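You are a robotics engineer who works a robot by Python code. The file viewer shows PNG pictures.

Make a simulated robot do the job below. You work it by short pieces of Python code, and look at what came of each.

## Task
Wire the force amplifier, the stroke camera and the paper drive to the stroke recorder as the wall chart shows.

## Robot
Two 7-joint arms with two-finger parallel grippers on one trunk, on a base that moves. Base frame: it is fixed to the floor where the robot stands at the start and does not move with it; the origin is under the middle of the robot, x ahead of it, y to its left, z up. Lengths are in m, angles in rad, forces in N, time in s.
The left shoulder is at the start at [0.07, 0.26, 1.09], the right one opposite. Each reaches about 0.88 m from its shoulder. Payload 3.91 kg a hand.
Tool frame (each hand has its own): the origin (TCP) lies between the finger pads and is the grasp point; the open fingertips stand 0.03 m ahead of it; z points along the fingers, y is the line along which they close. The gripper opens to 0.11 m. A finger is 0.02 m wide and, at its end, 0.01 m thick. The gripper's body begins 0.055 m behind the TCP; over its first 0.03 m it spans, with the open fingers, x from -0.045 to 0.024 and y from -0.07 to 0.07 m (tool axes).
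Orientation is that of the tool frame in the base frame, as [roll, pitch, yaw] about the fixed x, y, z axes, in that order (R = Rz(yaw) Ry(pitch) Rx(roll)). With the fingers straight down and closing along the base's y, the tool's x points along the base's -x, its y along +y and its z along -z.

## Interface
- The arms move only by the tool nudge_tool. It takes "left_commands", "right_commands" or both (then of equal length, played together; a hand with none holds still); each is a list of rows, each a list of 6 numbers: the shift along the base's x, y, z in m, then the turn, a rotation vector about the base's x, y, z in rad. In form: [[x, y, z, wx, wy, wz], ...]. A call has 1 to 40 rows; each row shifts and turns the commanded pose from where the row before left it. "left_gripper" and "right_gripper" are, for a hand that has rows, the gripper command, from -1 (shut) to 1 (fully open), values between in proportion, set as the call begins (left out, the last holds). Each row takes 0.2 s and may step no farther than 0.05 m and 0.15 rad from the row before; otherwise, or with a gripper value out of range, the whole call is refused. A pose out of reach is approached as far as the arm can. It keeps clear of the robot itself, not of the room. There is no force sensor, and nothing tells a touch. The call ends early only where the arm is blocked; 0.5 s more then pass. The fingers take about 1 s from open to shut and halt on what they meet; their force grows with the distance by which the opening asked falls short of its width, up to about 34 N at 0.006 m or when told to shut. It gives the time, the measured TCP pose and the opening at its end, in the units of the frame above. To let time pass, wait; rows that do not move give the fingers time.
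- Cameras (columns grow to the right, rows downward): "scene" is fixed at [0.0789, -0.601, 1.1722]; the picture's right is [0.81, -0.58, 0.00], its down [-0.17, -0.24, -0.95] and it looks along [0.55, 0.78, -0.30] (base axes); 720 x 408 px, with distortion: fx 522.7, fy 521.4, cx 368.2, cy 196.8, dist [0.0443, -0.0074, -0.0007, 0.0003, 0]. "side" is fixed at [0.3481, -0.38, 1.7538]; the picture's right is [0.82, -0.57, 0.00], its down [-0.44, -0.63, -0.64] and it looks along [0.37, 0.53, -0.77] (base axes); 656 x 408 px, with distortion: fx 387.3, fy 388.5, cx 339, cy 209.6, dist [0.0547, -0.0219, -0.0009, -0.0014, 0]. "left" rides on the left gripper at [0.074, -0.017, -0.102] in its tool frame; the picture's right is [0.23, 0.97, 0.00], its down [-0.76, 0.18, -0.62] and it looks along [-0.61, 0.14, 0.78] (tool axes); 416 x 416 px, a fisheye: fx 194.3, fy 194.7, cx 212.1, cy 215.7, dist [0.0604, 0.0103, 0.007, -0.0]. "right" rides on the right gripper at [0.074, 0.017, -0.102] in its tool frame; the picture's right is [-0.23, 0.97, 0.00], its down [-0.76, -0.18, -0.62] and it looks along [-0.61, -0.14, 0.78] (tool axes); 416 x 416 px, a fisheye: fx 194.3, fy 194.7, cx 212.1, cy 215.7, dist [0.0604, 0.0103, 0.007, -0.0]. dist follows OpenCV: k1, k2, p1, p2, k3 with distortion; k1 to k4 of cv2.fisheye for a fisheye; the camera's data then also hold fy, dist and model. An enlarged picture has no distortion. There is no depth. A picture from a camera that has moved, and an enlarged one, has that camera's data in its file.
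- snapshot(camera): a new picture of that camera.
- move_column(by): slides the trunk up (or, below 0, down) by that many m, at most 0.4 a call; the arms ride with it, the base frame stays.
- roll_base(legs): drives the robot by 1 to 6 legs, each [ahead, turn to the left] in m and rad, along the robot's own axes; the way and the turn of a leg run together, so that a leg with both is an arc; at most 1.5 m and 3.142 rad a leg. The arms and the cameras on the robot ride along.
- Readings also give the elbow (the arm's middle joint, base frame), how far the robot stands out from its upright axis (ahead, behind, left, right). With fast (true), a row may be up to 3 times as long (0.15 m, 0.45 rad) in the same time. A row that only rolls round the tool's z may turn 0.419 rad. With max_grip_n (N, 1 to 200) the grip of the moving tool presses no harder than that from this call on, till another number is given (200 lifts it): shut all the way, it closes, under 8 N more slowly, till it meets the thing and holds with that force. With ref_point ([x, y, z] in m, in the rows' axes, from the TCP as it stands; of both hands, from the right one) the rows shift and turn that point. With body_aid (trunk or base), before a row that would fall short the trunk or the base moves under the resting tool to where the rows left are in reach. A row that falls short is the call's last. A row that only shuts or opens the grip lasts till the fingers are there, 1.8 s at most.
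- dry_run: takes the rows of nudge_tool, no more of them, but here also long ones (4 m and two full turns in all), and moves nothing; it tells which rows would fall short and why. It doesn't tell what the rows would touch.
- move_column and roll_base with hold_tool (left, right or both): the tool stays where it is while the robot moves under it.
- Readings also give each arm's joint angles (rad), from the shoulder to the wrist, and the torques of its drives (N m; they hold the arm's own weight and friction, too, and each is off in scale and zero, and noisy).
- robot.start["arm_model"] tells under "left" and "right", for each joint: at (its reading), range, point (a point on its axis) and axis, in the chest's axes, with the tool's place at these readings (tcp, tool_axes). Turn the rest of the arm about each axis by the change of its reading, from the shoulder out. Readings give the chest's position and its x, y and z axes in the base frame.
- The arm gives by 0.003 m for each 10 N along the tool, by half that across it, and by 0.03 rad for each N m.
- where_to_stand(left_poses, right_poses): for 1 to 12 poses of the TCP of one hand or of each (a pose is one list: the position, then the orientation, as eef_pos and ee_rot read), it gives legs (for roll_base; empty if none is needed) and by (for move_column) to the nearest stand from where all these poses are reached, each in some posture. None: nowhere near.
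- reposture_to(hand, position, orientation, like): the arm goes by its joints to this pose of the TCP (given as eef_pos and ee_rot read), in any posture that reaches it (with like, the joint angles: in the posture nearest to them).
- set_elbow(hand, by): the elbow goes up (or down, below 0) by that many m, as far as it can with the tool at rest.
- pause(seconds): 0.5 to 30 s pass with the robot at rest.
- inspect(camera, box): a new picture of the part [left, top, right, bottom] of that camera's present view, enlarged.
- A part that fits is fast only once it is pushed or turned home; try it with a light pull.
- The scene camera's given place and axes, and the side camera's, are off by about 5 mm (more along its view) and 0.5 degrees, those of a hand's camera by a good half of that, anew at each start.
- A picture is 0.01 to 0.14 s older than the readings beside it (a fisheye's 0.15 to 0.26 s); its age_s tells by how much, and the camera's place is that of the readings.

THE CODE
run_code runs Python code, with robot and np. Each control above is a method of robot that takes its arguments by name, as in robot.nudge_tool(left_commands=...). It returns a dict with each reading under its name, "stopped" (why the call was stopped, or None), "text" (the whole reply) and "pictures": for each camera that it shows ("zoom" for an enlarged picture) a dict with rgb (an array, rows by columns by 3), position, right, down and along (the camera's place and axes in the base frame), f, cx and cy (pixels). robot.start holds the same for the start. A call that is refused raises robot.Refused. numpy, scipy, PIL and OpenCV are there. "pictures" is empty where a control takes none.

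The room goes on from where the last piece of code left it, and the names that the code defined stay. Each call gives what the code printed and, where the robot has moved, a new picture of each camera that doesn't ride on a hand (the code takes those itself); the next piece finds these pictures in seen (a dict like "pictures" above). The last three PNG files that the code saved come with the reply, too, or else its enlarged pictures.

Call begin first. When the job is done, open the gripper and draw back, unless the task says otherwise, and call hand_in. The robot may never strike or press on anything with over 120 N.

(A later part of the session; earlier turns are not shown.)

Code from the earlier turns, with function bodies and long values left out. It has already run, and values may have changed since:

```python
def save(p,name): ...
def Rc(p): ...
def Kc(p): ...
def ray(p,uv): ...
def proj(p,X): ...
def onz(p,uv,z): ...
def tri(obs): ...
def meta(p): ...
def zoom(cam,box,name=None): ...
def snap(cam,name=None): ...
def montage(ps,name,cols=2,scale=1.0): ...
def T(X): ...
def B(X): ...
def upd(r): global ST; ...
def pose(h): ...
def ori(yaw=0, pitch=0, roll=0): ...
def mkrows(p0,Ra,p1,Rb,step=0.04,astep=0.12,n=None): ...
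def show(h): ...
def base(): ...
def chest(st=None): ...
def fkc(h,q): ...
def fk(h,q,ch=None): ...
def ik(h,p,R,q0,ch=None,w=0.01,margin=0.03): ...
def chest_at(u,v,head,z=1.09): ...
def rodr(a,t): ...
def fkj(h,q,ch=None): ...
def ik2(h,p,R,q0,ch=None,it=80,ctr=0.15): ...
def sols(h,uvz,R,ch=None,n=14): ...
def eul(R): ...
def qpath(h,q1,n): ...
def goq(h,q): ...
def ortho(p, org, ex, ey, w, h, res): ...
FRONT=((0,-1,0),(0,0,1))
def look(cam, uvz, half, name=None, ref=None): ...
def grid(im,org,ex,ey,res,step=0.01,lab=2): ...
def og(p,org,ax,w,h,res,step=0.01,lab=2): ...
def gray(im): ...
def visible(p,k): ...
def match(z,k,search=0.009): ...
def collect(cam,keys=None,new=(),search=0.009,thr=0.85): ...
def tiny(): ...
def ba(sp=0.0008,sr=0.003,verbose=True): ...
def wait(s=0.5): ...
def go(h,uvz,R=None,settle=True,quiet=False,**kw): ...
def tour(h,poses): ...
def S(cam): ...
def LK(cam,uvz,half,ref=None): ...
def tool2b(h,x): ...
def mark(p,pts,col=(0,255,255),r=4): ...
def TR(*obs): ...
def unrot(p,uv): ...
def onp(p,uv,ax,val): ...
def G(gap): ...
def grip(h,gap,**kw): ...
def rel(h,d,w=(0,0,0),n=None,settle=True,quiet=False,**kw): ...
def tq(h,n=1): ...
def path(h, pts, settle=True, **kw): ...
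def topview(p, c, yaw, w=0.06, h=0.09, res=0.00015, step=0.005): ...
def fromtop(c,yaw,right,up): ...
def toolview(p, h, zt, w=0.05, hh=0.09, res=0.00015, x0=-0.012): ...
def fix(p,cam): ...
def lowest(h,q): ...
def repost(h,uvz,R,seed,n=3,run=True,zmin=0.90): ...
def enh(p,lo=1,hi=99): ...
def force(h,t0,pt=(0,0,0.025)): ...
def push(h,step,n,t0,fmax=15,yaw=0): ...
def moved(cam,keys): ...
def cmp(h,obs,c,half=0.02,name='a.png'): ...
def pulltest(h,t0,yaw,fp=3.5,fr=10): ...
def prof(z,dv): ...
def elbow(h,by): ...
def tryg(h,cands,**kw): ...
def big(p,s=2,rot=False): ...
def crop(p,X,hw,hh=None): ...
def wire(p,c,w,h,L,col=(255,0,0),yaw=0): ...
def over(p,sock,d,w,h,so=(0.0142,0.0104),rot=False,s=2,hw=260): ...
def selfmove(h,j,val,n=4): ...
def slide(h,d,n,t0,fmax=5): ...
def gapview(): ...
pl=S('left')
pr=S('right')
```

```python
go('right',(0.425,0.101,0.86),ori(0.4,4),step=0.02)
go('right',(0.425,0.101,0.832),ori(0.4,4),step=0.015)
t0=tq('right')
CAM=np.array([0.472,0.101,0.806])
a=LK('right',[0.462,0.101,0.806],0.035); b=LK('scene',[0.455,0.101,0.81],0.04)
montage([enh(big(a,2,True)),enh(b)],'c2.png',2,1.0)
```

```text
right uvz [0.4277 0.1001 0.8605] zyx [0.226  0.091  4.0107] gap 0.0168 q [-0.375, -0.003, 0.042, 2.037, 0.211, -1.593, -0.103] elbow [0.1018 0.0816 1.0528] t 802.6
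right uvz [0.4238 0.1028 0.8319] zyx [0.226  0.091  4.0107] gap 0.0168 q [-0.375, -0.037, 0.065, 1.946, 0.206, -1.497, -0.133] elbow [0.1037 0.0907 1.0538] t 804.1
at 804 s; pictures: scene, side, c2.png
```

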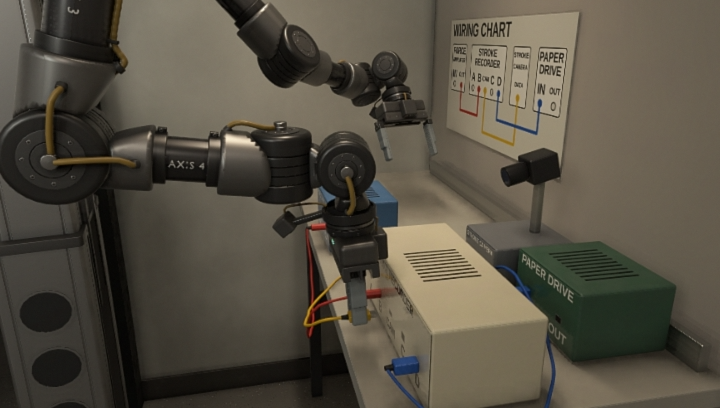

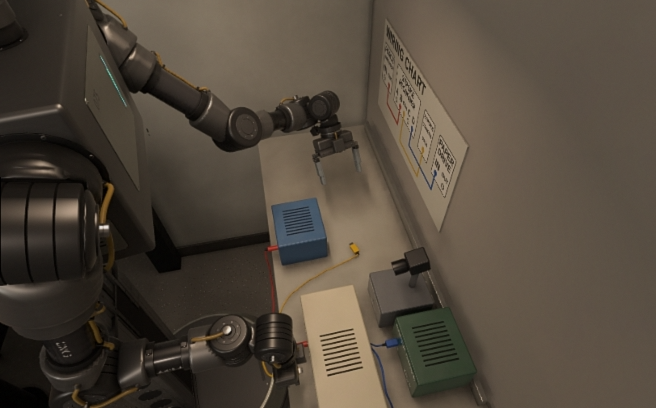

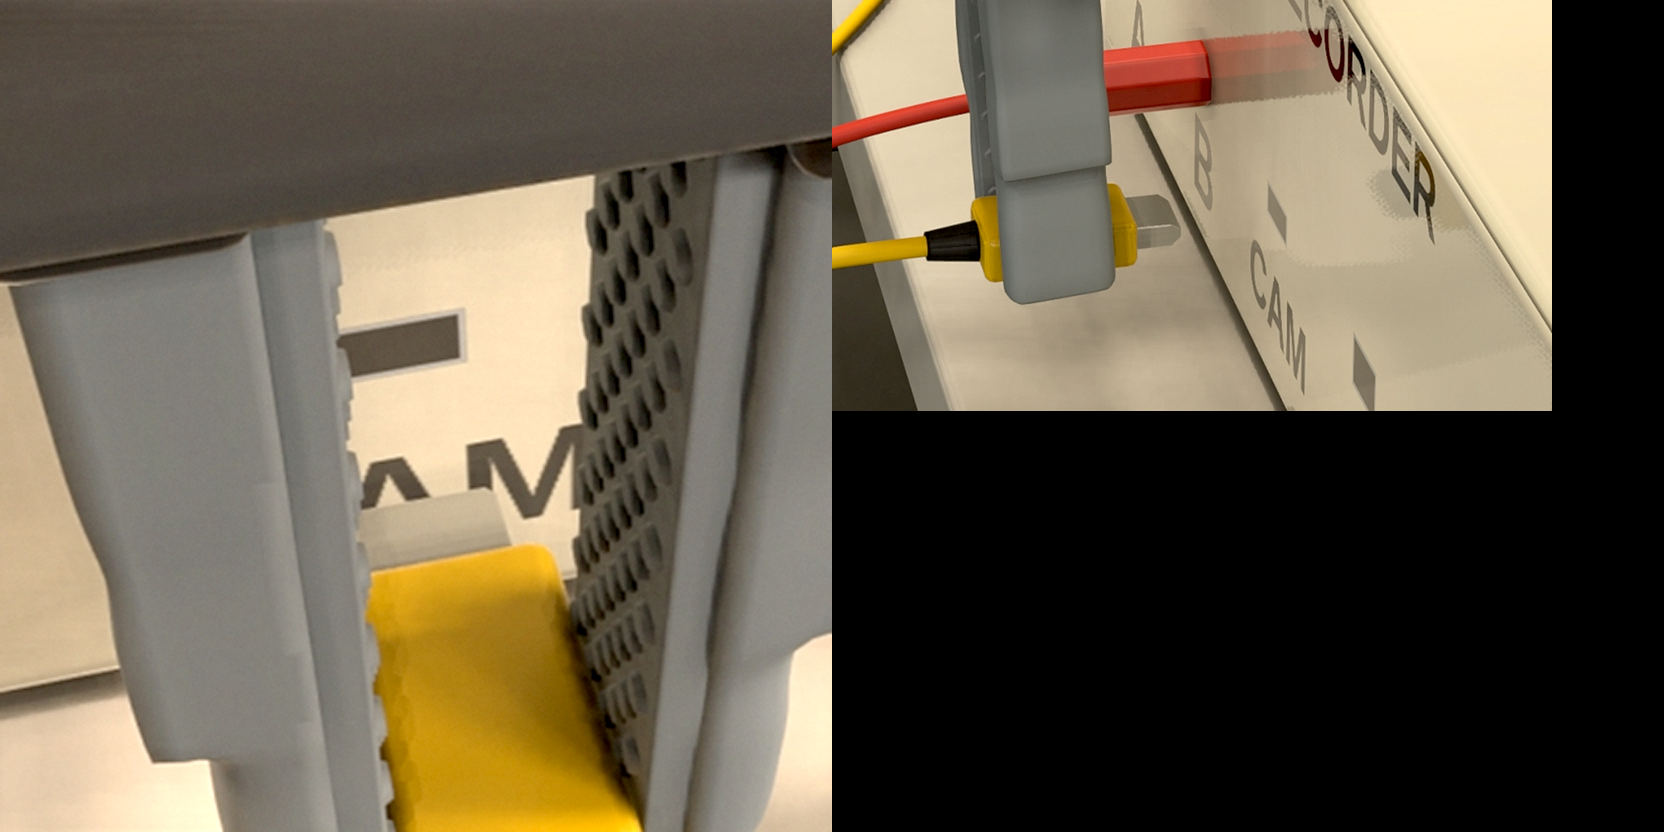

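```python
for k in range(2): rel('right',(0.0085,0,0),n=3)
a=LK('right',[0.468,0.101,0.806],0.02); b=LK('scene',[0.465,0.101,0.806],0.02)
ia=og(enh(a),[0.472,0.101,0.803],FRONT,0.03,0.03,0.00005,0.002,5)
ib=og(enh(b),[0.472,0.101,0.806],FRONT,0.03,0.03,0.00005,0.002,5)
montage([enh(big(a,2,True)),enh(big(b,1.3)),ia,ib],'c3.png',2,1.0)
```

```text
right uvz [0.4316 0.1016 0.8311] zyx [0.2833 0.091  4.0107] gap 0.0168 q [-0.354, -0.035, 0.066, 1.93, 0.206, -1.504, -0.133] elbow [0.1103 0.0929 1.0522] t 805.7
right uvz [0.4406 0.102  0.832 ] zyx [0.2833 0.091  4.0107] gap 0.0168 q [-0.332, -0.033, 0.07, 1.916, 0.204, -1.511, -0.133] elbow [0.1177 0.0964 1.0479] t 807.2
at 807 s; pictures: scene, side, c3.png
```

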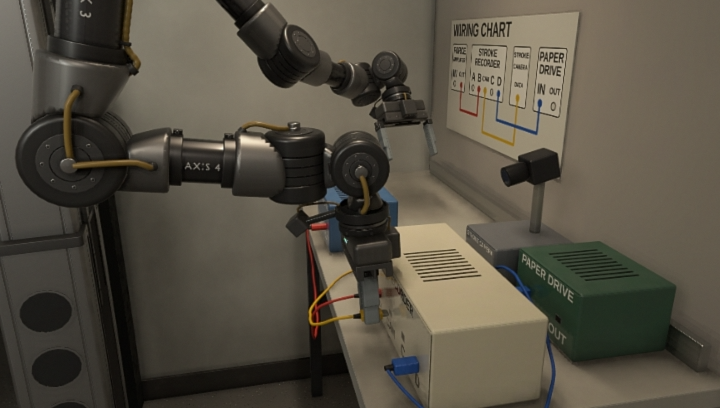

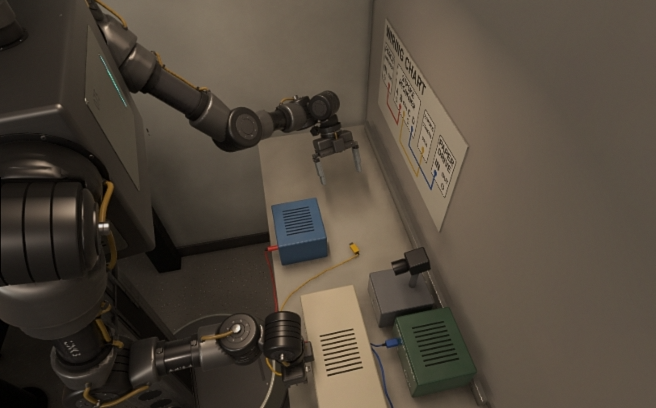

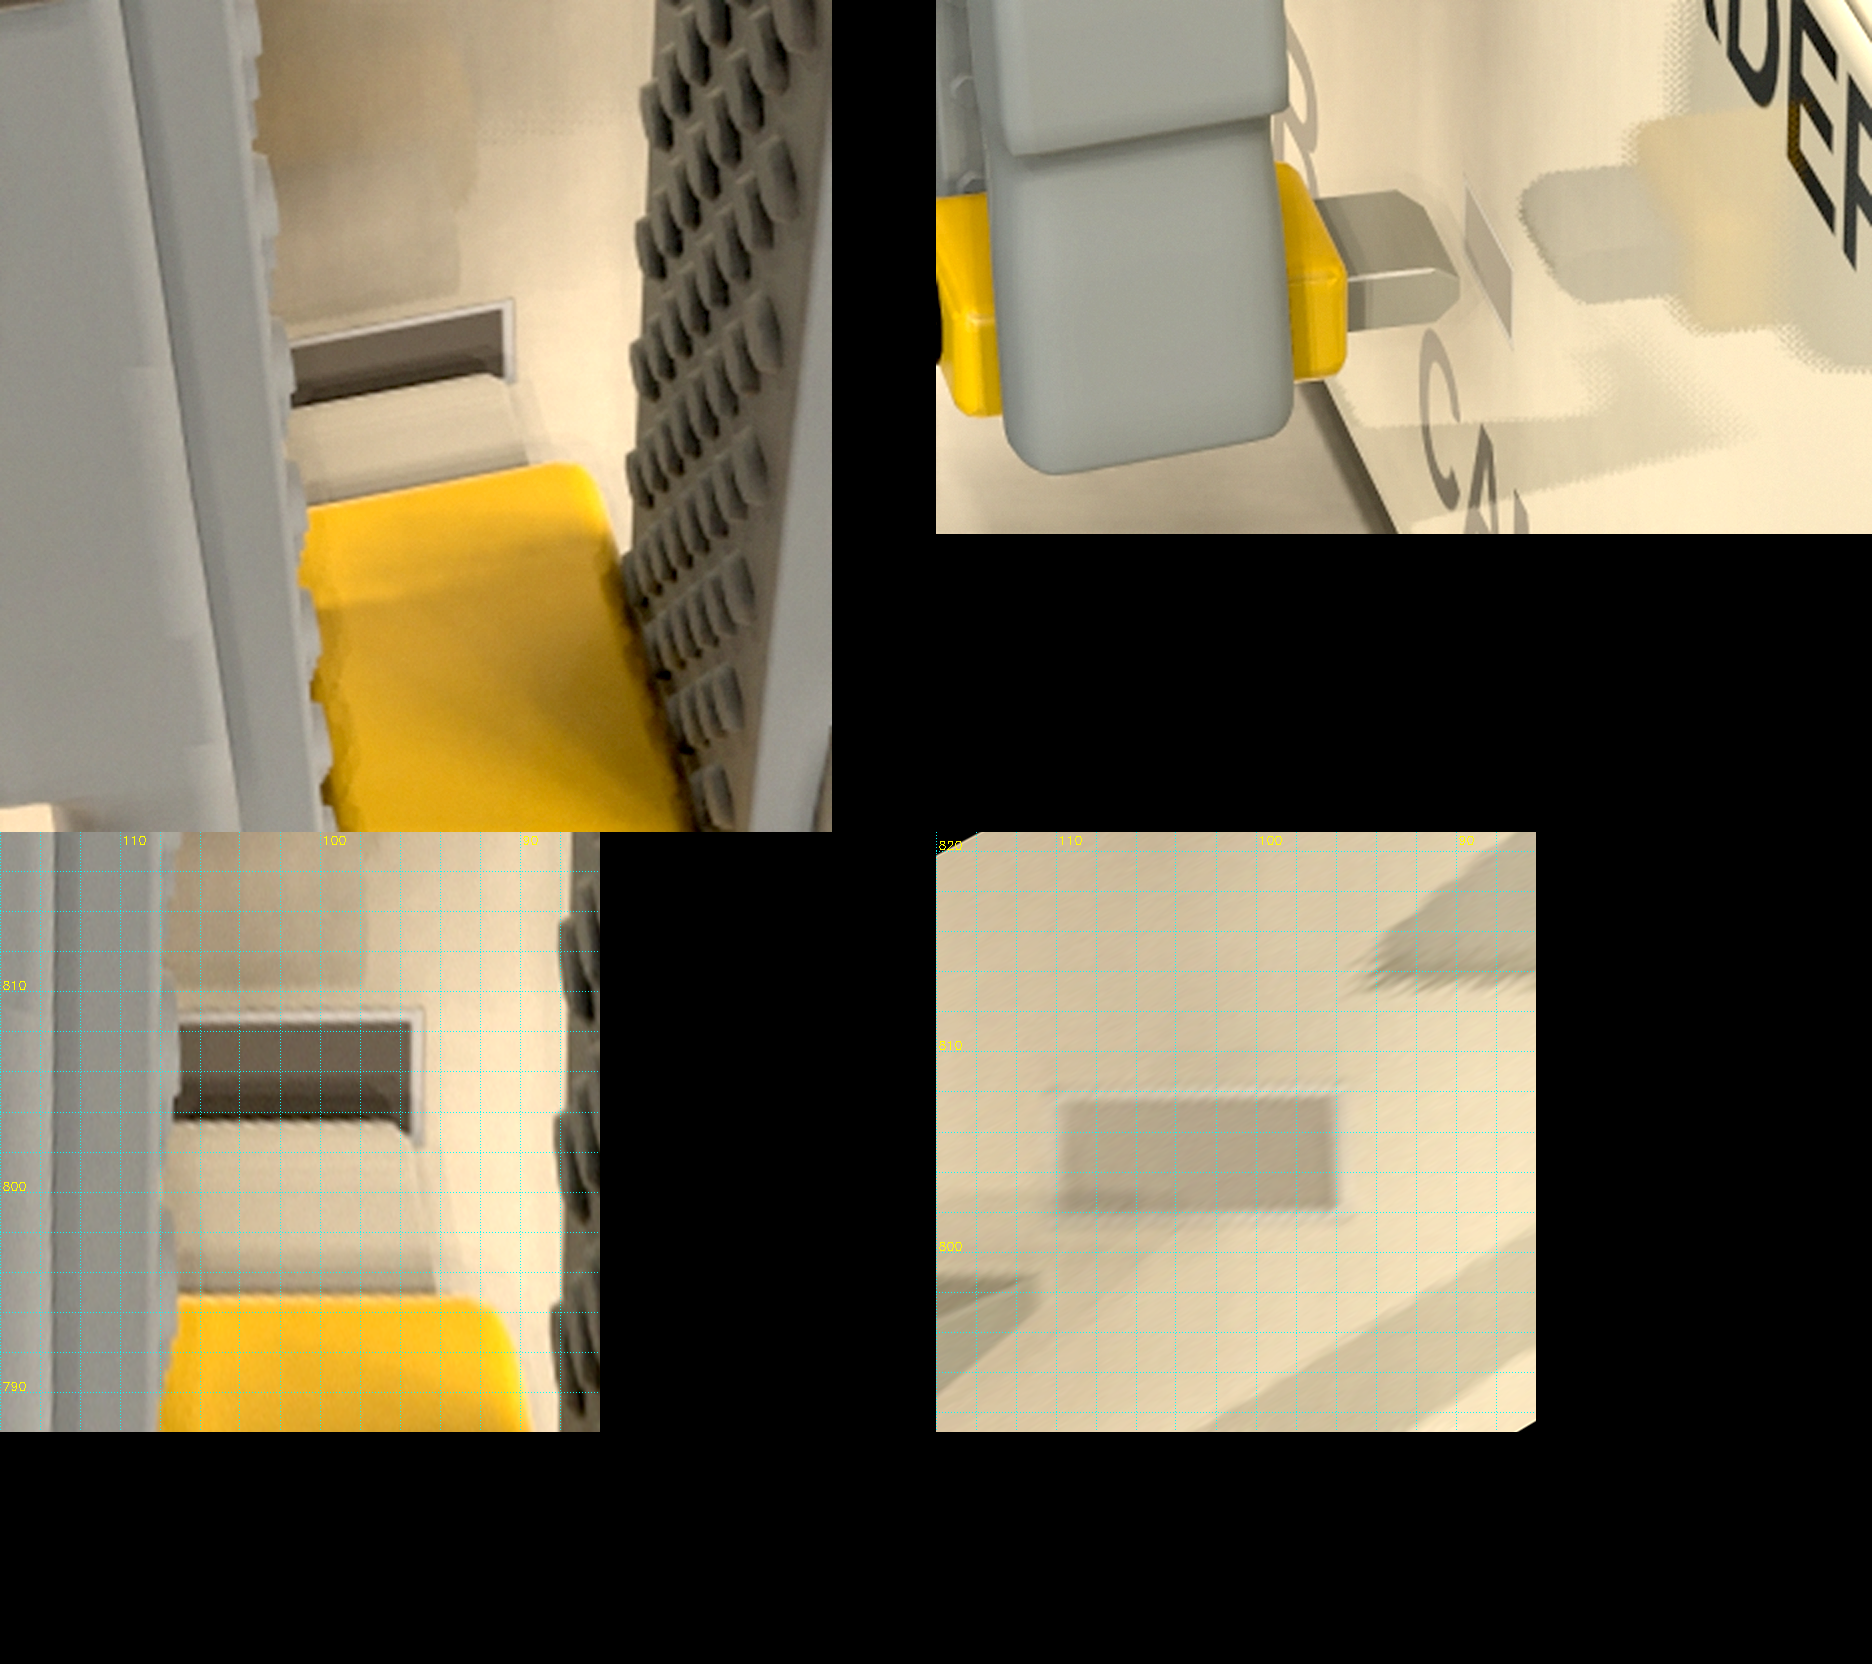

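```python
rel('right',(0,0,-0.0004),n=1)
t0=tq('right')
push('right',0.002,8,t0,fmax=13,yaw=0.4)
a=LK('right',[0.468,0.101,0.806],0.02); b=LK('scene',[0.465,0.101,0.806],0.02)
montage([enh(big(a,1.3,True)),enh(big(b,1.3))],'c4.png',2,1.0)
```

```text
right uvz [0.4406 0.102  0.832 ] zyx [0.2833 0.091  4.0107] gap 0.0168 q [-0.332, -0.033, 0.07, 1.916, 0.204, -1.511, -0.133] elbow [0.1177 0.0964 1.0479] t 808.1
   [442.9 101.7 832. ] F [ 0.3 -0.2 -0.3]
   [443.6 102.1 830.6] F [1.3 0.2 0.4]
   [445.9 101.  830.7] F [ 2.5 -1.   1.8]
   [446.  100.4 830.4] F [5.3 0.4 1.2]
   [449.1 100.5 830.6] F [ 7.2  0.5 -0.4]
   [448.7 101.  830.6] F [ 9.3  0.2 -2.9]
   [449.  101.7 830.9] F [11.5 -0.3 -2.1]
   [452.4 101.  831. ] F [10.2 -0.5 -3.3]
at 818 s; pictures: scene, side, c4.png
```

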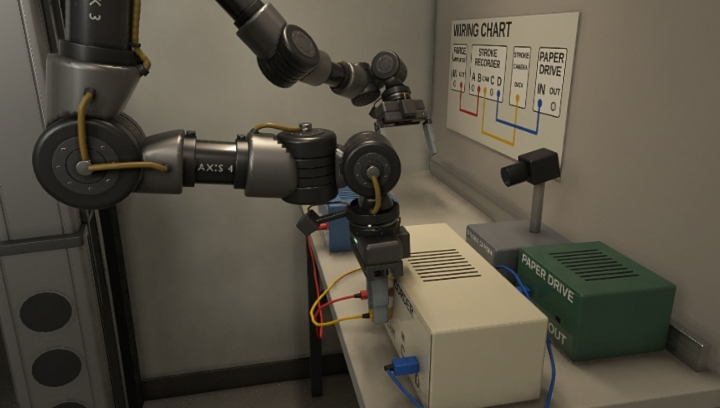

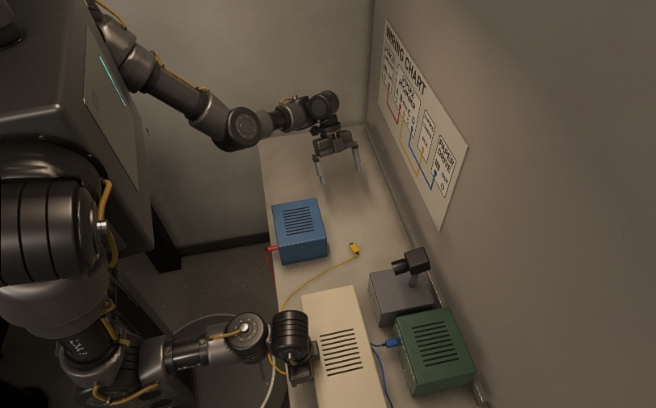

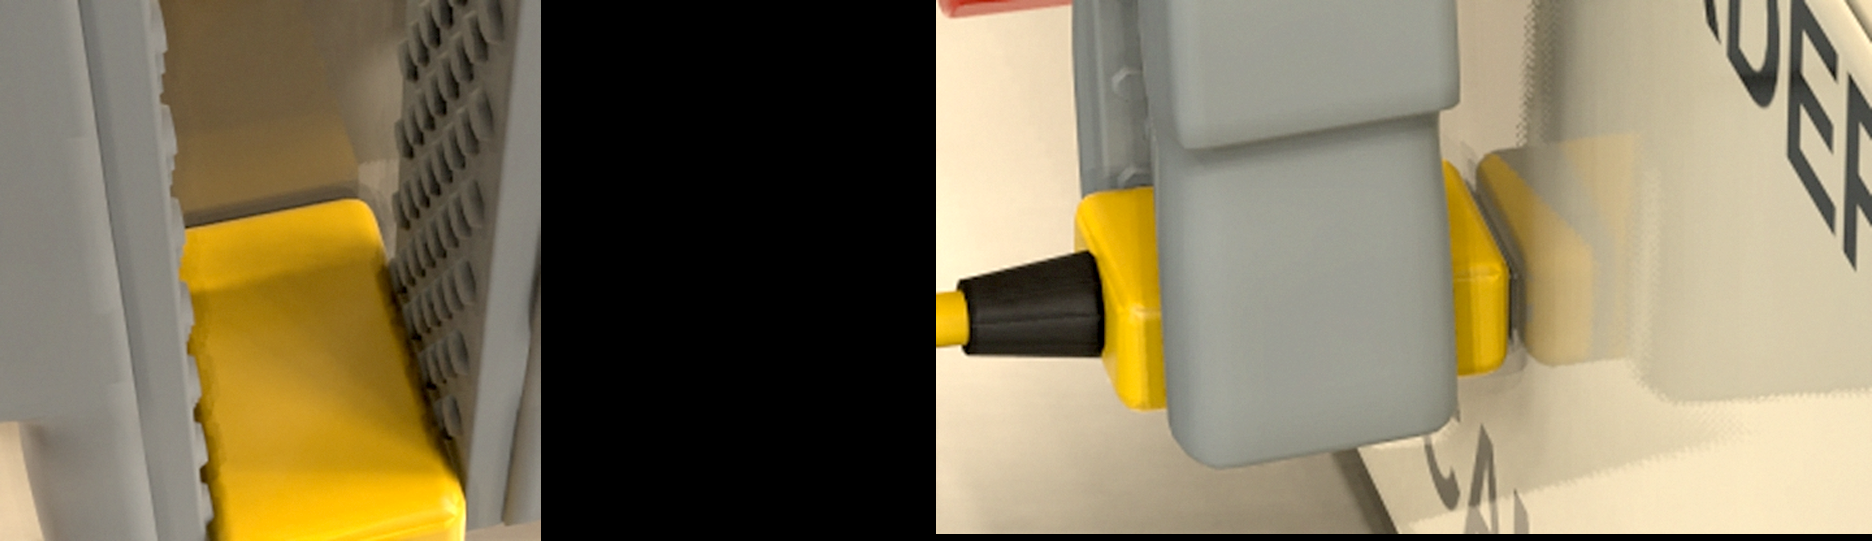

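```python
push('right',0.0015,5,t0,fmax=17,yaw=0.4)
b=LK('scene',[0.465,0.101,0.806],0.02)
pulltest('right',t0,0.4)
b2=LK('scene',[0.465,0.101,0.806],0.02)
montage([enh(big(b,1.3)),enh(big(b2,1.3))],'c5.png',2,1.0)
```

```text
[452.8 101.1 831.5] F [11.6 -0.7 -3.1]
   [453.  101.  831.6] F [15.  -1.2 -3. ]
   [453.1 101.2 831.6] F [17.   0.4 -3.4]
pull -4.1 moved mm -0.5 cmd 9
reseat 10.3 -0.2
relax [1.8 0.1 0.7] -0.4
at 836 s; pictures: scene, side, c5.png
```

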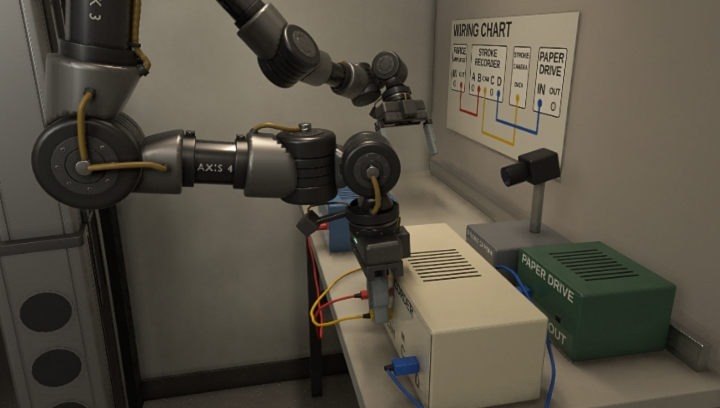

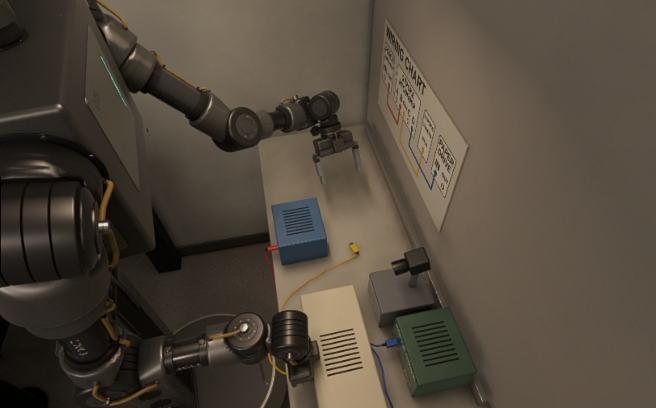

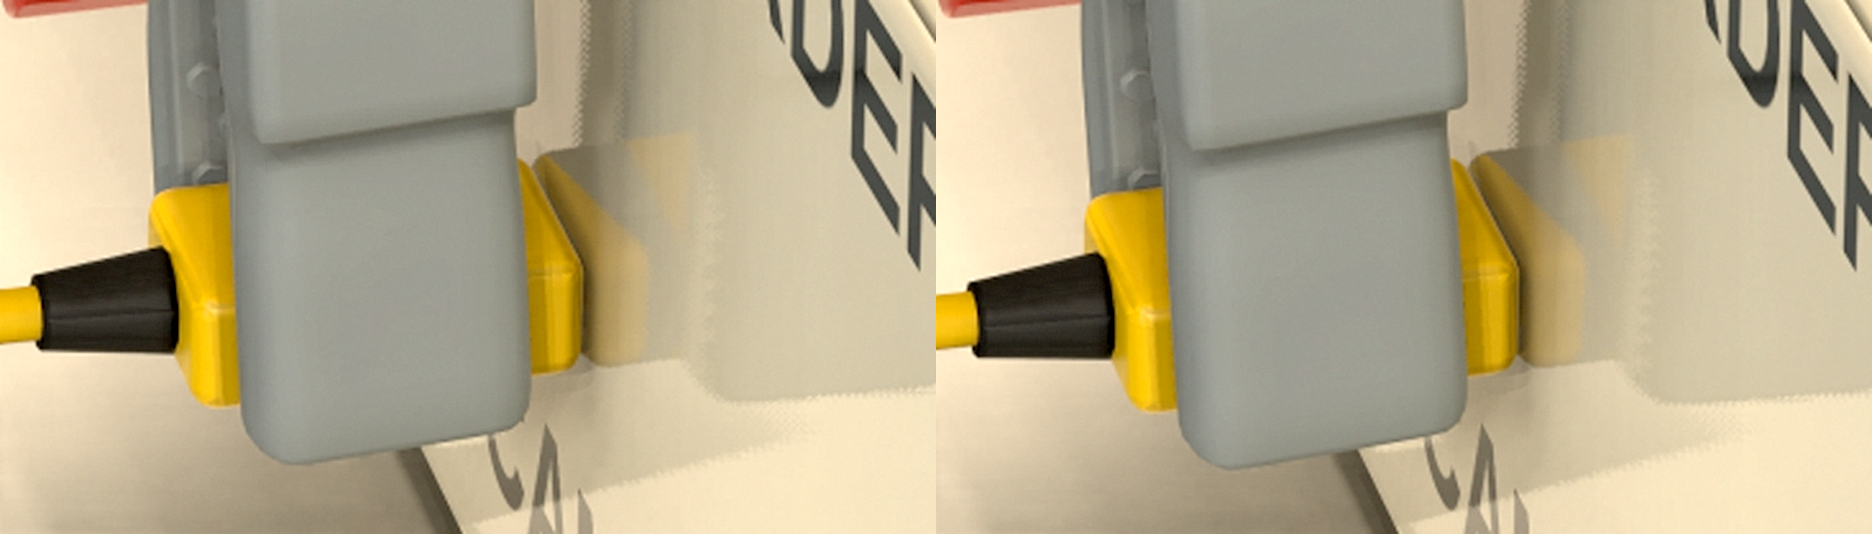

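```python
grip('right',0.036)
rel('right',(-0.003,0,0.02),n=2)
go('right',(0.45,0.101,0.90),ori(0,6),step=0.02)
tryg('right',[((0.49,0.11,0.95),ori(0,14)),((0.50,0.11,0.94),ori(0,15))],step=0.03)
b2=LK('scene',[0.455,0.101,0.806],0.05); a=LK('side',[0.56,0.28,0.80],0.2)
montage([enh(big(b2,1.3)),enh(big(a,1.3))],'c6.png',2,1.0)
```

```text
right gap 0.0356
right uvz [0.4494 0.1008 0.8513] zyx [0.1685 0.091  3.8961] gap 0.0356 q [-0.311, -0.009, 0.054, 1.962, 0.206, -1.585, -0.113] elbow [0.1278 0.0874 1.0456] t 838.7
right uvz [0.4497 0.1008 0.8995] zyx [ 0.267  -0.0907  6.2452] gap 0.0356 q [-0.326, 0.04, 0.012, 2.126, 0.206, -1.693, -0.052] elbow [0.123  0.0694 1.0475] t 840.4
right uvz [0.4906 0.1111 0.9503] zyx [ 0.0826  0.1444 13.5791] gap 0.0356 q [-0.251, 0.091, -0.035, 2.222, 0.18, -1.738, 0.042] elbow [0.156  0.0551 1.0437] t 842.4
at 842 s; pictures: scene, side, c6.png
```

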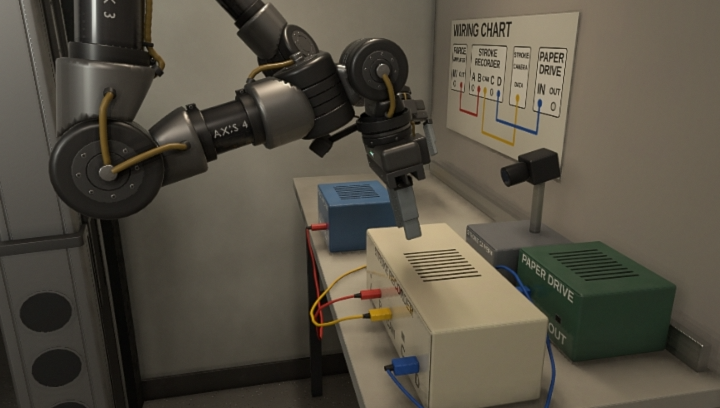

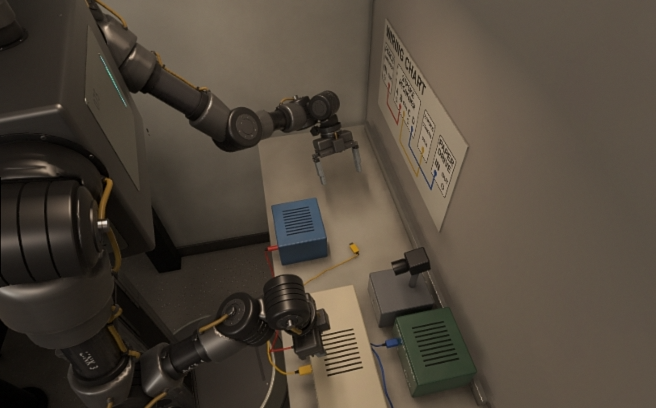

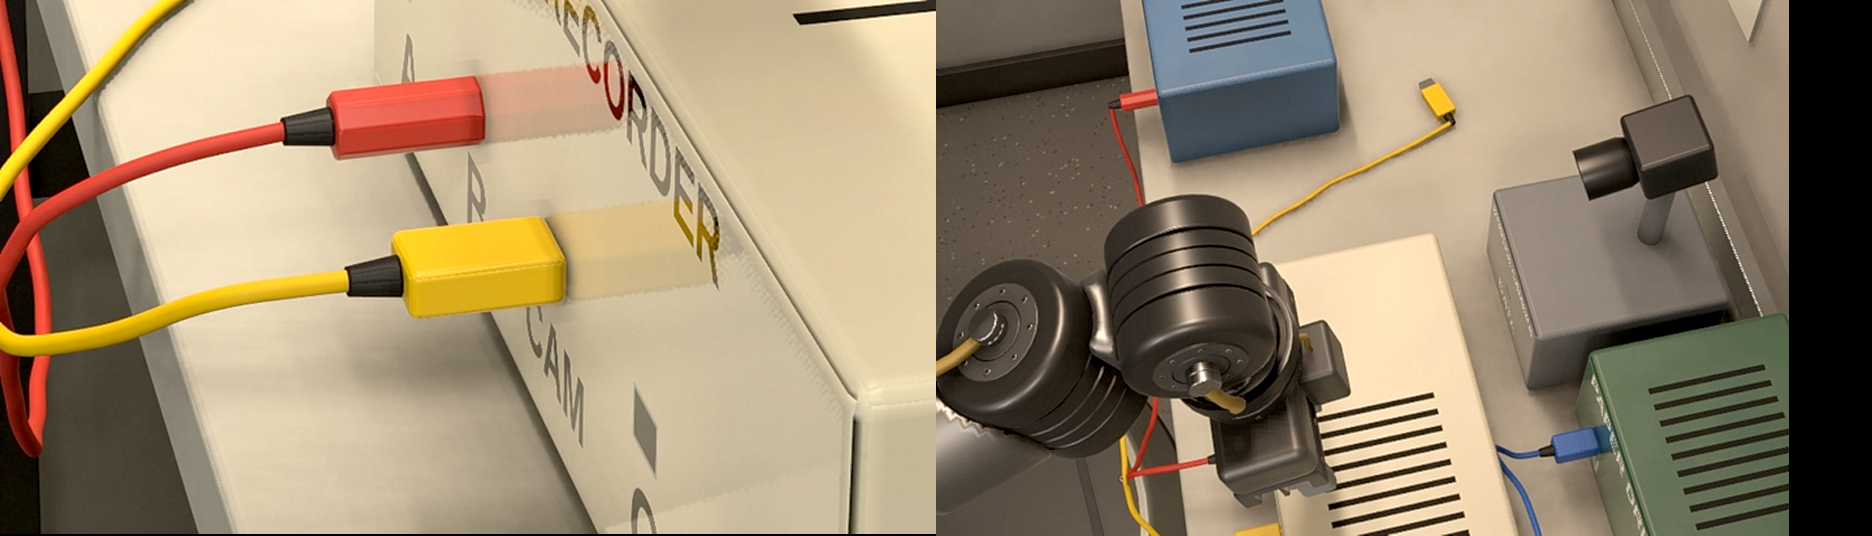

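```python
a=LK('side',[0.65,0.41,0.766],0.06)
i1=topview(enh(a),[0.652,0.41,0.7705],90,0.08,0.1,0.00015)
a2=LK('left',[0.65,0.41,0.766],0.06)
i2=topview(enh(a2),[0.652,0.41,0.7705],90,0.08,0.1,0.00015)
montage([i1,i2],'c7.png',2)
tryg('left',[((0.66,0.66,0.97),ori(-70,34)),((0.66,0.66,0.955),ori(-70,34)),((0.66,0.66,0.94),ori(-70,32))])
tryg('right',[((0.55,0.22,0.985),ori(20,24,5)),((0.55,0.22,0.97),ori(20,24,5))],step=0.03)
base()
```

```text
left uvz [0.6598 0.6594 0.9709] zyx [-70.4911  -0.2654  34.0914] gap 0.1099 q [0.771, -0.227, 1.168, 1.073, -1.206, -1.908, -0.951] elbow [0.4086 0.5969 1.1577] t 843.9
right uvz [0.5501 0.221  0.9838] zyx [19.8593  4.6819 24.265 ] gap 0.0356 q [-0.105, -0.105, -0.099, 2.166, 0.161, -1.66, -0.271] elbow [0.1994 0.1376 1.0373] t 846.2
base uv [0.1013 0.3439] head 8.733350901242503 stands [0.667, 0.284, 0.4, 0.323] chest z 1.4164
at 846 s; pictures: scene, side, c7.png
```

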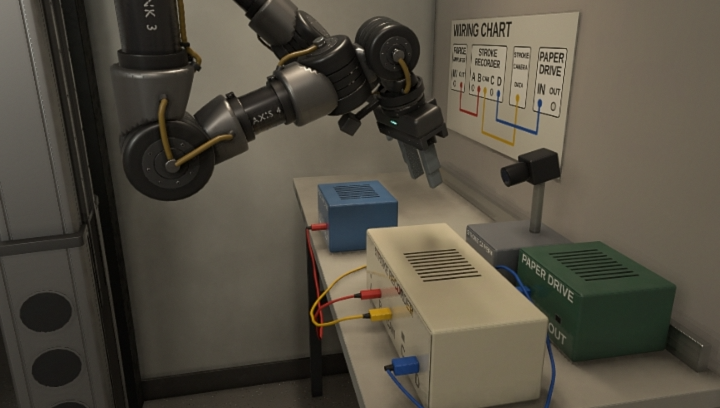

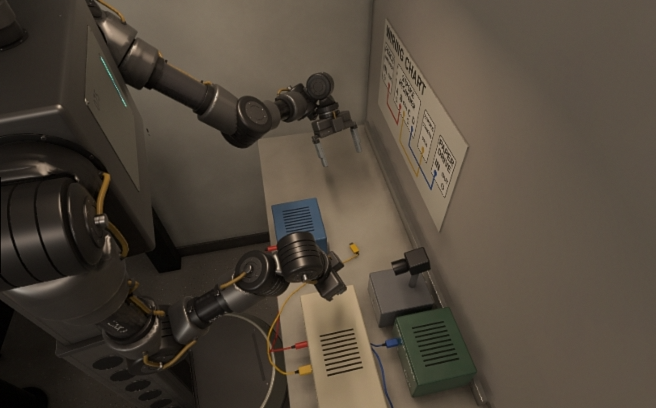

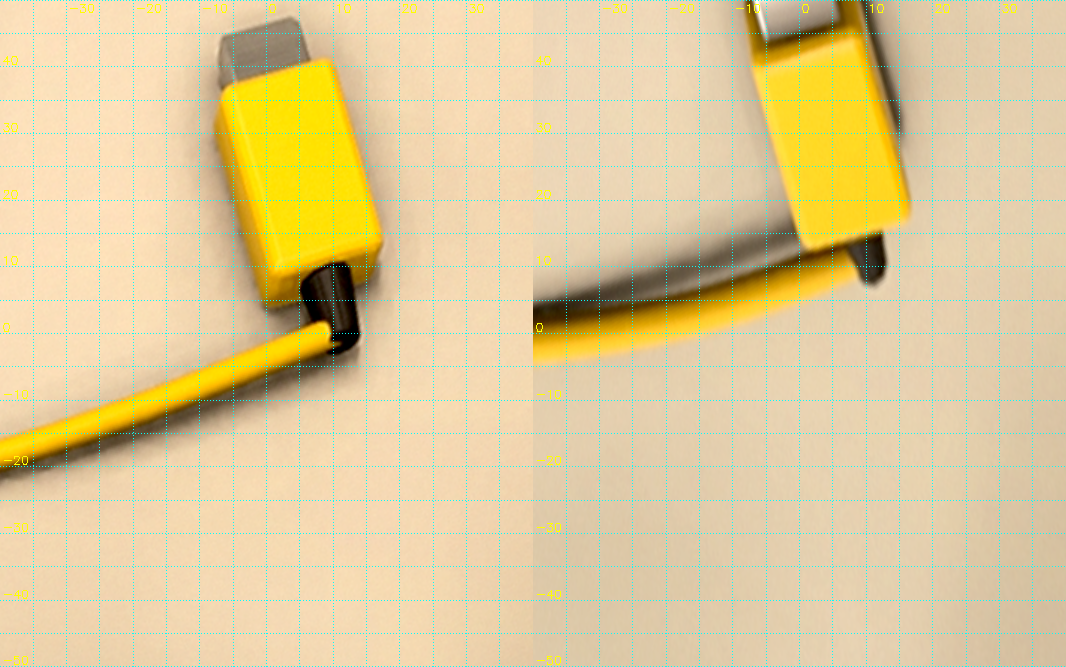

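```python
r=upd(robot.move_column(by=-0.05)); wait(0.6); show('right'); show('left'); base()
go('right',(0.60,0.33,0.93),ori(55,12,5),step=0.03,grip=G(0.08))
go('right',(0.675,0.432,0.90),ori(90,4),step=0.03)
pr=S('right'); a=LK('right',[0.665,0.436,0.766],0.06,ref=pr)
montage([enh(big(pr,1.6,True)),topview(enh(a),[0.675,0.432,0.7705],90,0.1,0.1,0.00015)],'c8.png',2)
```

```text
right uvz [0.5516 0.2205 0.9347] zyx [19.8593  4.6819 24.265 ] gap 0.0356 q [-0.106, -0.11, -0.091, 2.162, 0.152, -1.656, -0.274] elbow [0.1986 0.1426 0.9925] t 848.0
left uvz [0.6592 0.6599 0.92  ] zyx [-70.4911  -0.2654  34.0914] gap 0.1099 q [0.768, -0.223, 1.161, 1.07, -1.203, -1.901, -0.953] elbow [0.4072 0.5986 1.1052] t 848.0
base uv [0.1013 0.3439] head 8.733350901242503 stands [0.667, 0.284, 0.401, 0.323] chest z 1.3672
Traceback (most recent call last):
  File "code148", line 3, in <module>
    go('right',(0.60,0.33,0.93),ori(55,12,5),step=0.03,grip=G(0.08))
    ~~^^^^^^^^^^^^^^^^^^^^^^^^^^^^^^^^^^^^^^^^^^^^^^^^^^^^^^^^^^^^^^
  File "code29", line 5, in go
    r=_go(h,uvz,R,quiet=True,**kw)
  File "code20", line 8, in go
    if 'every row' not in t: raise RuntimeError(t)
                             ^^^^^^^^^^^^^^^^^^^^^
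RuntimeError: right hand would fall short: row 3, 4, 5, 6 (row 3: the arm would meet the robot's body; short by 0.019 m and 0.105 rad; another posture of the arm reaches the last pose; with body_aid the robot looks for a place from which the rows are in reach)
at 848 s; pictures: scene, side
```

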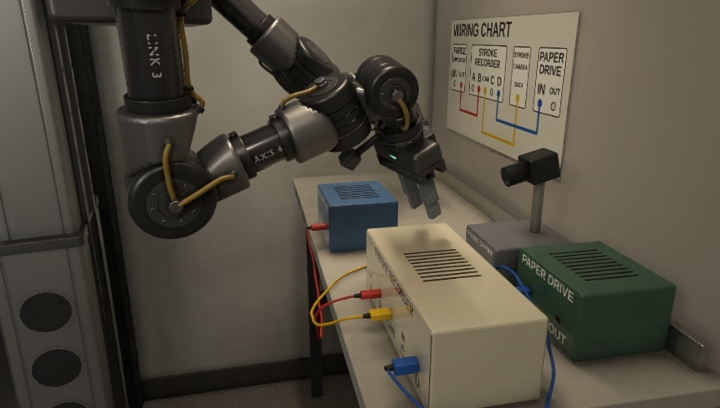

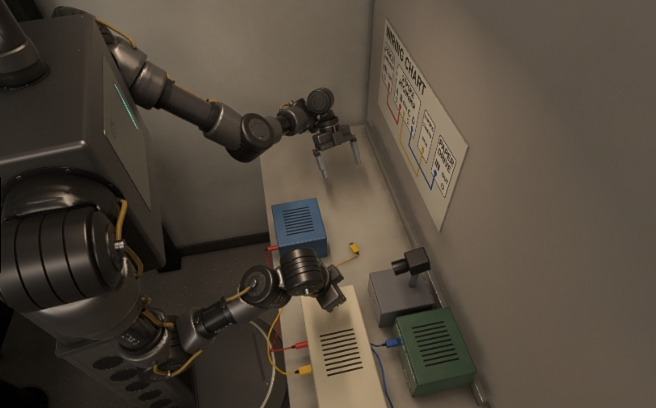

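```python
elbow('right',0.04)
for t,R in [((0.60,0.33,0.93),ori(55,14,8)),((0.60,0.33,0.93),ori(30,20,10)),((0.675,0.432,0.90),ori(90,4)),((0.66,0.42,0.90),ori(60,10,5))]:
    go('right',t,R,dry=True)
```

```text
right uvz [0.5506 0.2221 0.9337] zyx [19.9833  4.6777 24.3799] gap 0.0356 q [0.199, 0.361, -0.88, 2.131, 1.393, -1.728, -0.595] elbow [0.3209 0.0019 1.0137] t 850.2
right (0.6, 0.33, 0.93) right hand would fall short: row 3, 4, 5, 6 (row 3: the arm would meet the robot's body; short by 0.015 m and 0.087 rad; another posture of the arm reaches the last pose; with body_aid the robot looks for a place from which the rows are in reach)
right (0.6, 0.33, 0.93) every row is in reach
right (0.675, 0.432, 0.9) right hand would fall short: row 9, 10, 11 (row 9: the arm would meet the robot's body; short by 0.021 m and 0.105 rad; another posture of the arm reaches the last pose; with body_aid the robot looks for a place from which the rows are in reach)
right (0.66, 0.42, 0.9) right hand would fall short: row 6, 7 (row 6: the arm would meet the robot's body; short by 0.032 m and 0.105 rad; another posture of the arm reaches the last pose; with body_aid the robot looks for a place from which the rows are in reach)
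at 850 s; pictures: scene, side
```

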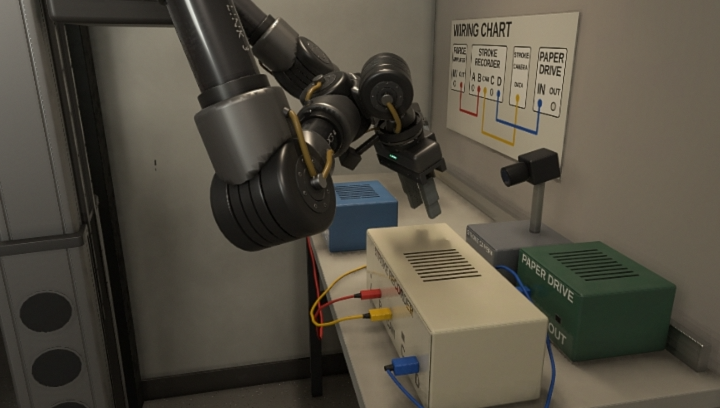

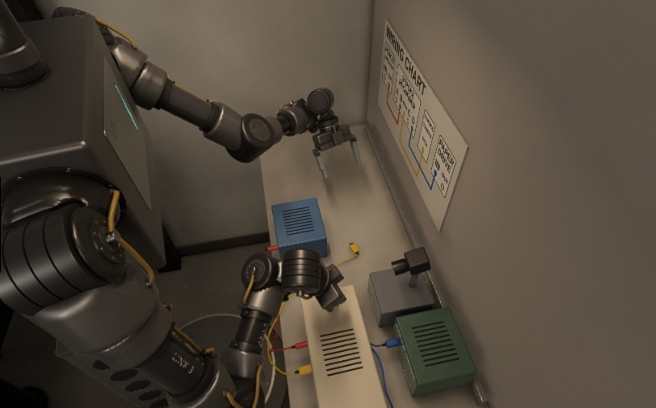

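```python
def drypath(h,wps,step=0.05,astep=0.15):
    p0,Ra=pose(h); rows=[]; ends=[]
    for t,R in wps:
        rows+=[[float(x) for x in r] for r in mkrows(p0,Ra,B(t),R,step,astep)]; p0,Ra=B(t),R; ends.append(len(rows))
    t=robot.dry_run(**{h+'_commands':rows})['text']; print(ends,t[:260]); return 'every row' in t
w1=((0.60,0.33,0.93),ori(30,20,10))
for yaw in (30,50,70,90):
    print('yaw',yaw)
    drypath('right',[w1,((0.675,0.43,0.89),ori(30,10,5)),((0.675,0.432,0.85),ori(yaw,4)),((0.675,0.432,0.7922),ori(yaw,4))])
    drypath('right',[w1,((0.675,0.43,0.89),ori(10,10,5)),((0.675,0.43,0.85),ori(10,4)),((0.675,0.432,0.83),ori(yaw,4)),((0.675,0.432,0.7922),ori(yaw,4))])
```

```text
yaw 30
[3, 6, 7, 9] right hand would fall short: row 4, 5, 6, 7, 8, 9 (row 4: the arm would meet the robot's body; short by 0.007 m and 0.017 rad; another posture of the arm reaches the last pose; with body_aid the robot looks for a place from which the rows are in reach)
[3, 6, 7, 10, 11] right hand would fall short: row 5, 6, 7, 8, 9, 10, 11 (row 5: the arm would meet the robot's body; short by 0.043 m and 0.122 rad; another posture of the arm reaches the last pose; with body_aid the robot looks for a place from which the rows are in reach)
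yaw 50
[3, 6, 9, 11] right hand would fall short: row 4, 5, 6, 8, 9, 10, 11 (row 4: the arm would meet the robot's body; short by 0.007 m and 0.017 rad; another posture of the arm reaches the last pose; with body_aid the robot looks for a place from which the rows are in reach)
[3, 6, 7, 12, 13] right hand would fall short: row 5, 6, 7, 8, 9, 10, 11, 12, 13 (row 5: the arm would meet the robot's body; short by 0.043 m and 0.122 rad; another posture of the arm reaches the last pose; with body_aid the robot looks for a place from which the rows are in r
yaw 70
[3, 6, 11, 13] right hand would fall short: row 4, 5, 6, 9, 11, 12, 13 (row 4: the arm would meet the robot's body; short by 0.007 m and 0.017 rad; another posture of the arm reaches the last pose; with body_aid the robot looks for a place from which the rows are in reach)
[3, 6, 7, 14, 15] right hand would fall short: row 5, 6, 7, 9, 10, 11, 12, 13, 14, 15 (row 5: the arm would meet the robot's body; short by 0.043 m and 0.122 rad; another posture of the arm reaches the last pose; with body_aid the robot looks for a place from which the rows are
yaw 90
[3, 6, 14, 16] right hand would fall short: row 4, 5, 6, 15, 16 (row 4: the arm would meet the robot's body; short by 0.007 m and 0.017 rad; another posture of the arm reaches the last pose; with body_aid the robot looks for a place from which the rows are in reach)
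[3, 6, 7, 17, 18] right hand would fall short: row 5, 6, 7, 9, 10, 11, 12, 13, 14, 15, 16, 17, 18 (row 5: the arm would meet the robot's body; short by 0.043 m and 0.122 rad; another posture of the arm reaches the last pose; with body_aid the robot looks for a place from which
at 850 s; pictures: scene, side
```

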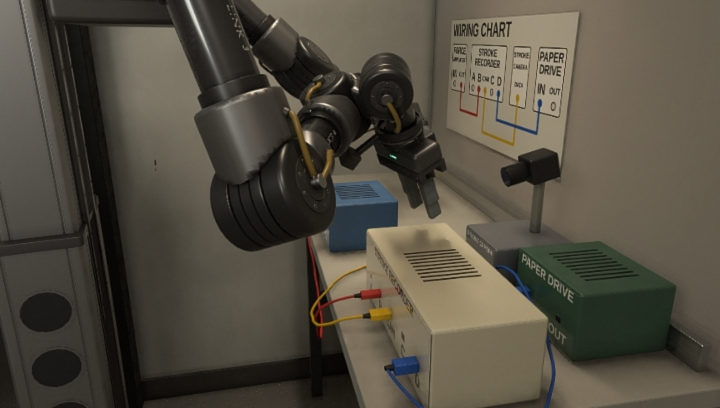

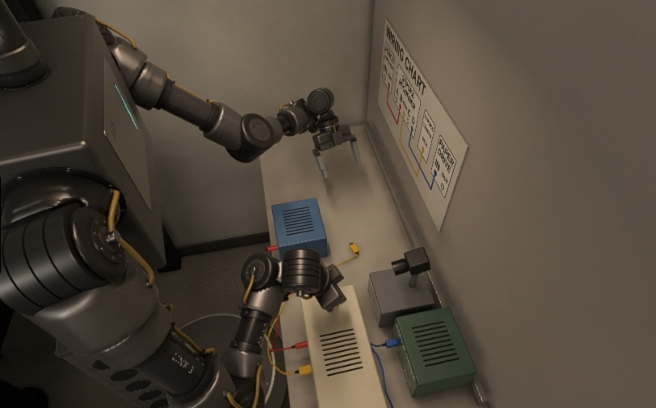

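```python
def iknear(h,t,R,ch,q0):
    q,e,m=ik2(h,B(t),R,q0,ch); return q.round(2).tolist(),round(float(e),4),round(float(m),2)
for head in (15,20,25,30):
  for z in (1.367,1.32):
    ch=chest_at(0.1036,0.3439,head,z)
    print(head,z,'pick',iknear('right',(0.675,0.432,0.7922),ori(90,4),ch,[0.5,0.1,-0.5,1.2,0.5,-1.5,-1.2]),
      '\n    DATA',iknear('right',(0.64,0.238,0.832),ori(0,4),ch,[0.28,0.1,-0.22,1.5,0.48,-1.6,0.2]),
      '\n    obs',iknear('left',(0.662,0.52,0.855),ori(-82,38),ch,[0.65,-0.18,0.86,0.98,-1.26,-1.7,-0.8]))
```

```text
15 1.367 pick ([0.63, -0.13, -0.34, 0.7, -0.53, -1.26, -0.45], 0.0, 0.27) 
    DATA ([0.2, 0.03, -0.2, 1.54, 0.42, -1.68, 0.05], 0.0, 0.33) 
    obs ([0.77, -0.13, 0.23, 0.44, -1.03, -1.1, -0.81], 0.0, 0.27)
15 1.32 pick ([0.53, -0.19, -0.22, 1.0, -0.27, -1.52, -0.76], 0.0, 0.21) 
    DATA ([0.22, 0.07, -0.22, 1.68, 0.34, -1.83, 0.14], 0.0, 0.18) 
    obs ([0.76, -0.17, 0.37, 0.62, -1.28, -1.29, -0.58], 0.0, 0.19)
20 1.367 pick ([0.5, -0.11, -0.19, 0.93, -0.33, -1.39, -0.68], 0.0, 0.29) 
    DATA ([0.13, 0.07, -0.12, 1.62, 0.43, -1.69, 0.04], 0.0, 0.31) 
    obs ([0.81, -0.24, 0.33, 0.35, -0.71, -1.19, -1.16], 0.0, 0.16)
20 1.32 pick ([0.45, -0.16, -0.19, 1.14, 0.06, -1.58, -1.04], 0.0, 0.24) 
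    DATA ([0.15, 0.1, -0.12, 1.76, 0.32, -1.84, 0.15], 0.0, 0.16) 
    obs ([0.85, -0.19, 0.18, 0.41, -1.11, -1.13, -0.69], 0.0, 0.21)
25 1.367 pick ([0.41, -0.09, -0.09, 1.09, -0.1, -1.46, -0.91], 0.0, 0.31) 
    DATA ([0.07, 0.09, -0.03, 1.69, 0.44, -1.71, 0.02], 0.0, 0.3) 
    obs ([0.92, -0.37, 0.53, 0.15, -0.0, -1.17, -1.87], 0.0013, 0.04)
25 1.32 pick ([0.4, -0.12, -0.16, 1.25, 0.29, -1.62, -1.23], 0.0, 0.29) 
    DATA ([0.08, 0.12, -0.02, 1.83, 0.32, -1.86, 0.14], 0.0, 0.15) 
    obs ([0.88, -0.3, 0.27, 0.32, -0.8, -1.23, -1.03], 0.0, 0.1)
30 1.367 pick ([0.34, -0.08, -0.02, 1.2, 0.09, -1.51, -1.09], 0.0, 0.32) 
    DATA ([0.0, 0.1, 0.07, 1.75, 0.47, -1.72, -0.01], 0.0, 0.29) 
    obs ([0.95, -0.38, 0.49, 0.08, -0.0, -1.15, -1.85], 0.0663, 0.02)
30 1.32 pick ([0.35, -0.07, -0.12, 1.34, 0.42, -1.66, -1.33], 0.0, 0.34) 
    DATA ([0.01, 0.13, 0.09, 1.89, 0.33, -1.87, 0.12], 0.0, 0.14) 
    obs ([0.94, -0.4, 0.39, 0.21, -0.25, -1.26, -1.57], 0.0223, 0.0)
at 850 s; pictures: none, as the robot has not moved
```

```python
r=upd(robot.roll_base(legs=[[0,float(np.radians(12.5))]])); print(r['stopped']); wait(0.6); base(); show('right'); show('left')
for yaw in (70,90):
    print('yaw',yaw)
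    drypath('right',[((0.675,0.432,0.90),ori(yaw,4)),((0.675,0.432,0.7922),ori(yaw,4))])
    drypath('right',[((0.65,0.41,0.90),ori(35,14,8)),((0.675,0.432,0.88),ori(yaw,4)),((0.675,0.432,0.7922),ori(yaw,4))])
```

```text
None
base uv [0.1029 0.3442] head 21.338422394120613 stands [0.667, 0.284, 0.4, 0.447] chest z 1.3663
right uvz [0.5662 0.3194 0.9348] zyx [32.3031  4.6819 24.265 ] gap 0.0356 q [0.197, 0.36, -0.874, 2.131, 1.395, -1.728, -0.6] elbow [0.3872 0.0557 1.013 ] t 852.2
left uvz [0.5784 0.7721 0.9207] zyx [-57.9116  -0.2176  34.2059] gap 0.1099 q [0.77, -0.227, 1.166, 1.075, -1.204, -1.908, -0.955] elbow [0.3474 0.6585 1.1054] t 852.2
yaw 70
[6, 9] every row is in reach
[3, 8, 10] every row is in reach
yaw 90
[8, 11] every row is in reach
[3, 10, 12] every row is in reach
at 852 s; pictures: scene, side
```

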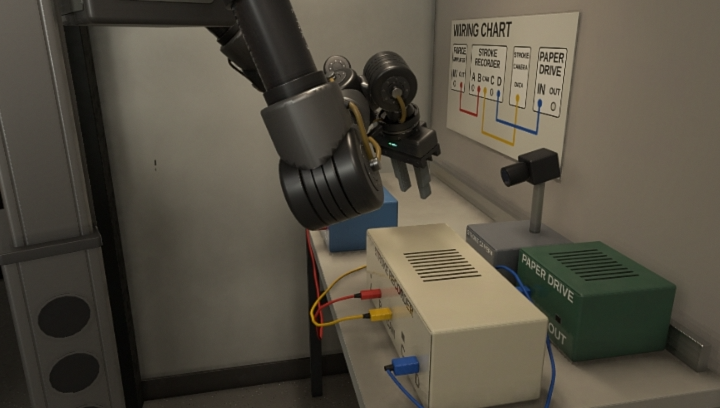

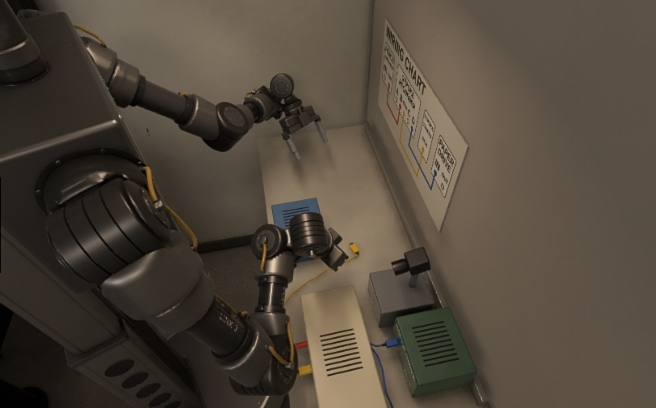

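```python
go('right',(0.65,0.41,0.905),ori(45,14,6),step=0.03,grip=G(0.08))
go('right',(0.675,0.432,0.88),ori(90,4),step=0.03)
go('right',(0.675,0.432,0.835),ori(90,4),step=0.02)
pr=S('right'); a=LK('right',[0.665,0.436,0.766],0.06,ref=pr)
montage([enh(big(pr,1.6,True)),topview(enh(a),[0.675,0.432,0.7705],90,0.1,0.1,0.00015)],'c8.png',2)
```

```text
right uvz [0.6512 0.4106 0.9047] zyx [44.9417  6.0955 13.946 ] gap 0.0805 q [0.365, -0.087, -0.398, 1.536, 1.082, -1.761, -1.047] elbow [0.3976 0.2276 1.0284] t 854.2
right uvz [0.6751 0.4312 0.8799] zyx [90.1289  0.0233  4.0107] gap 0.0805 q [0.475, -0.133, -0.342, 1.257, 0.646, -1.73, -1.478] elbow [0.4265 0.2563 1.0476] t 856.7
right uvz [0.6756 0.4305 0.8357] zyx [90.1289  0.0233  4.0107] gap 0.0805 q [0.461, -0.188, -0.23, 1.117, 0.585, -1.562, -1.501] elbow [0.4127 0.2703 1.0499] t 858.5
at 858 s; pictures: scene, side, c8.png
```

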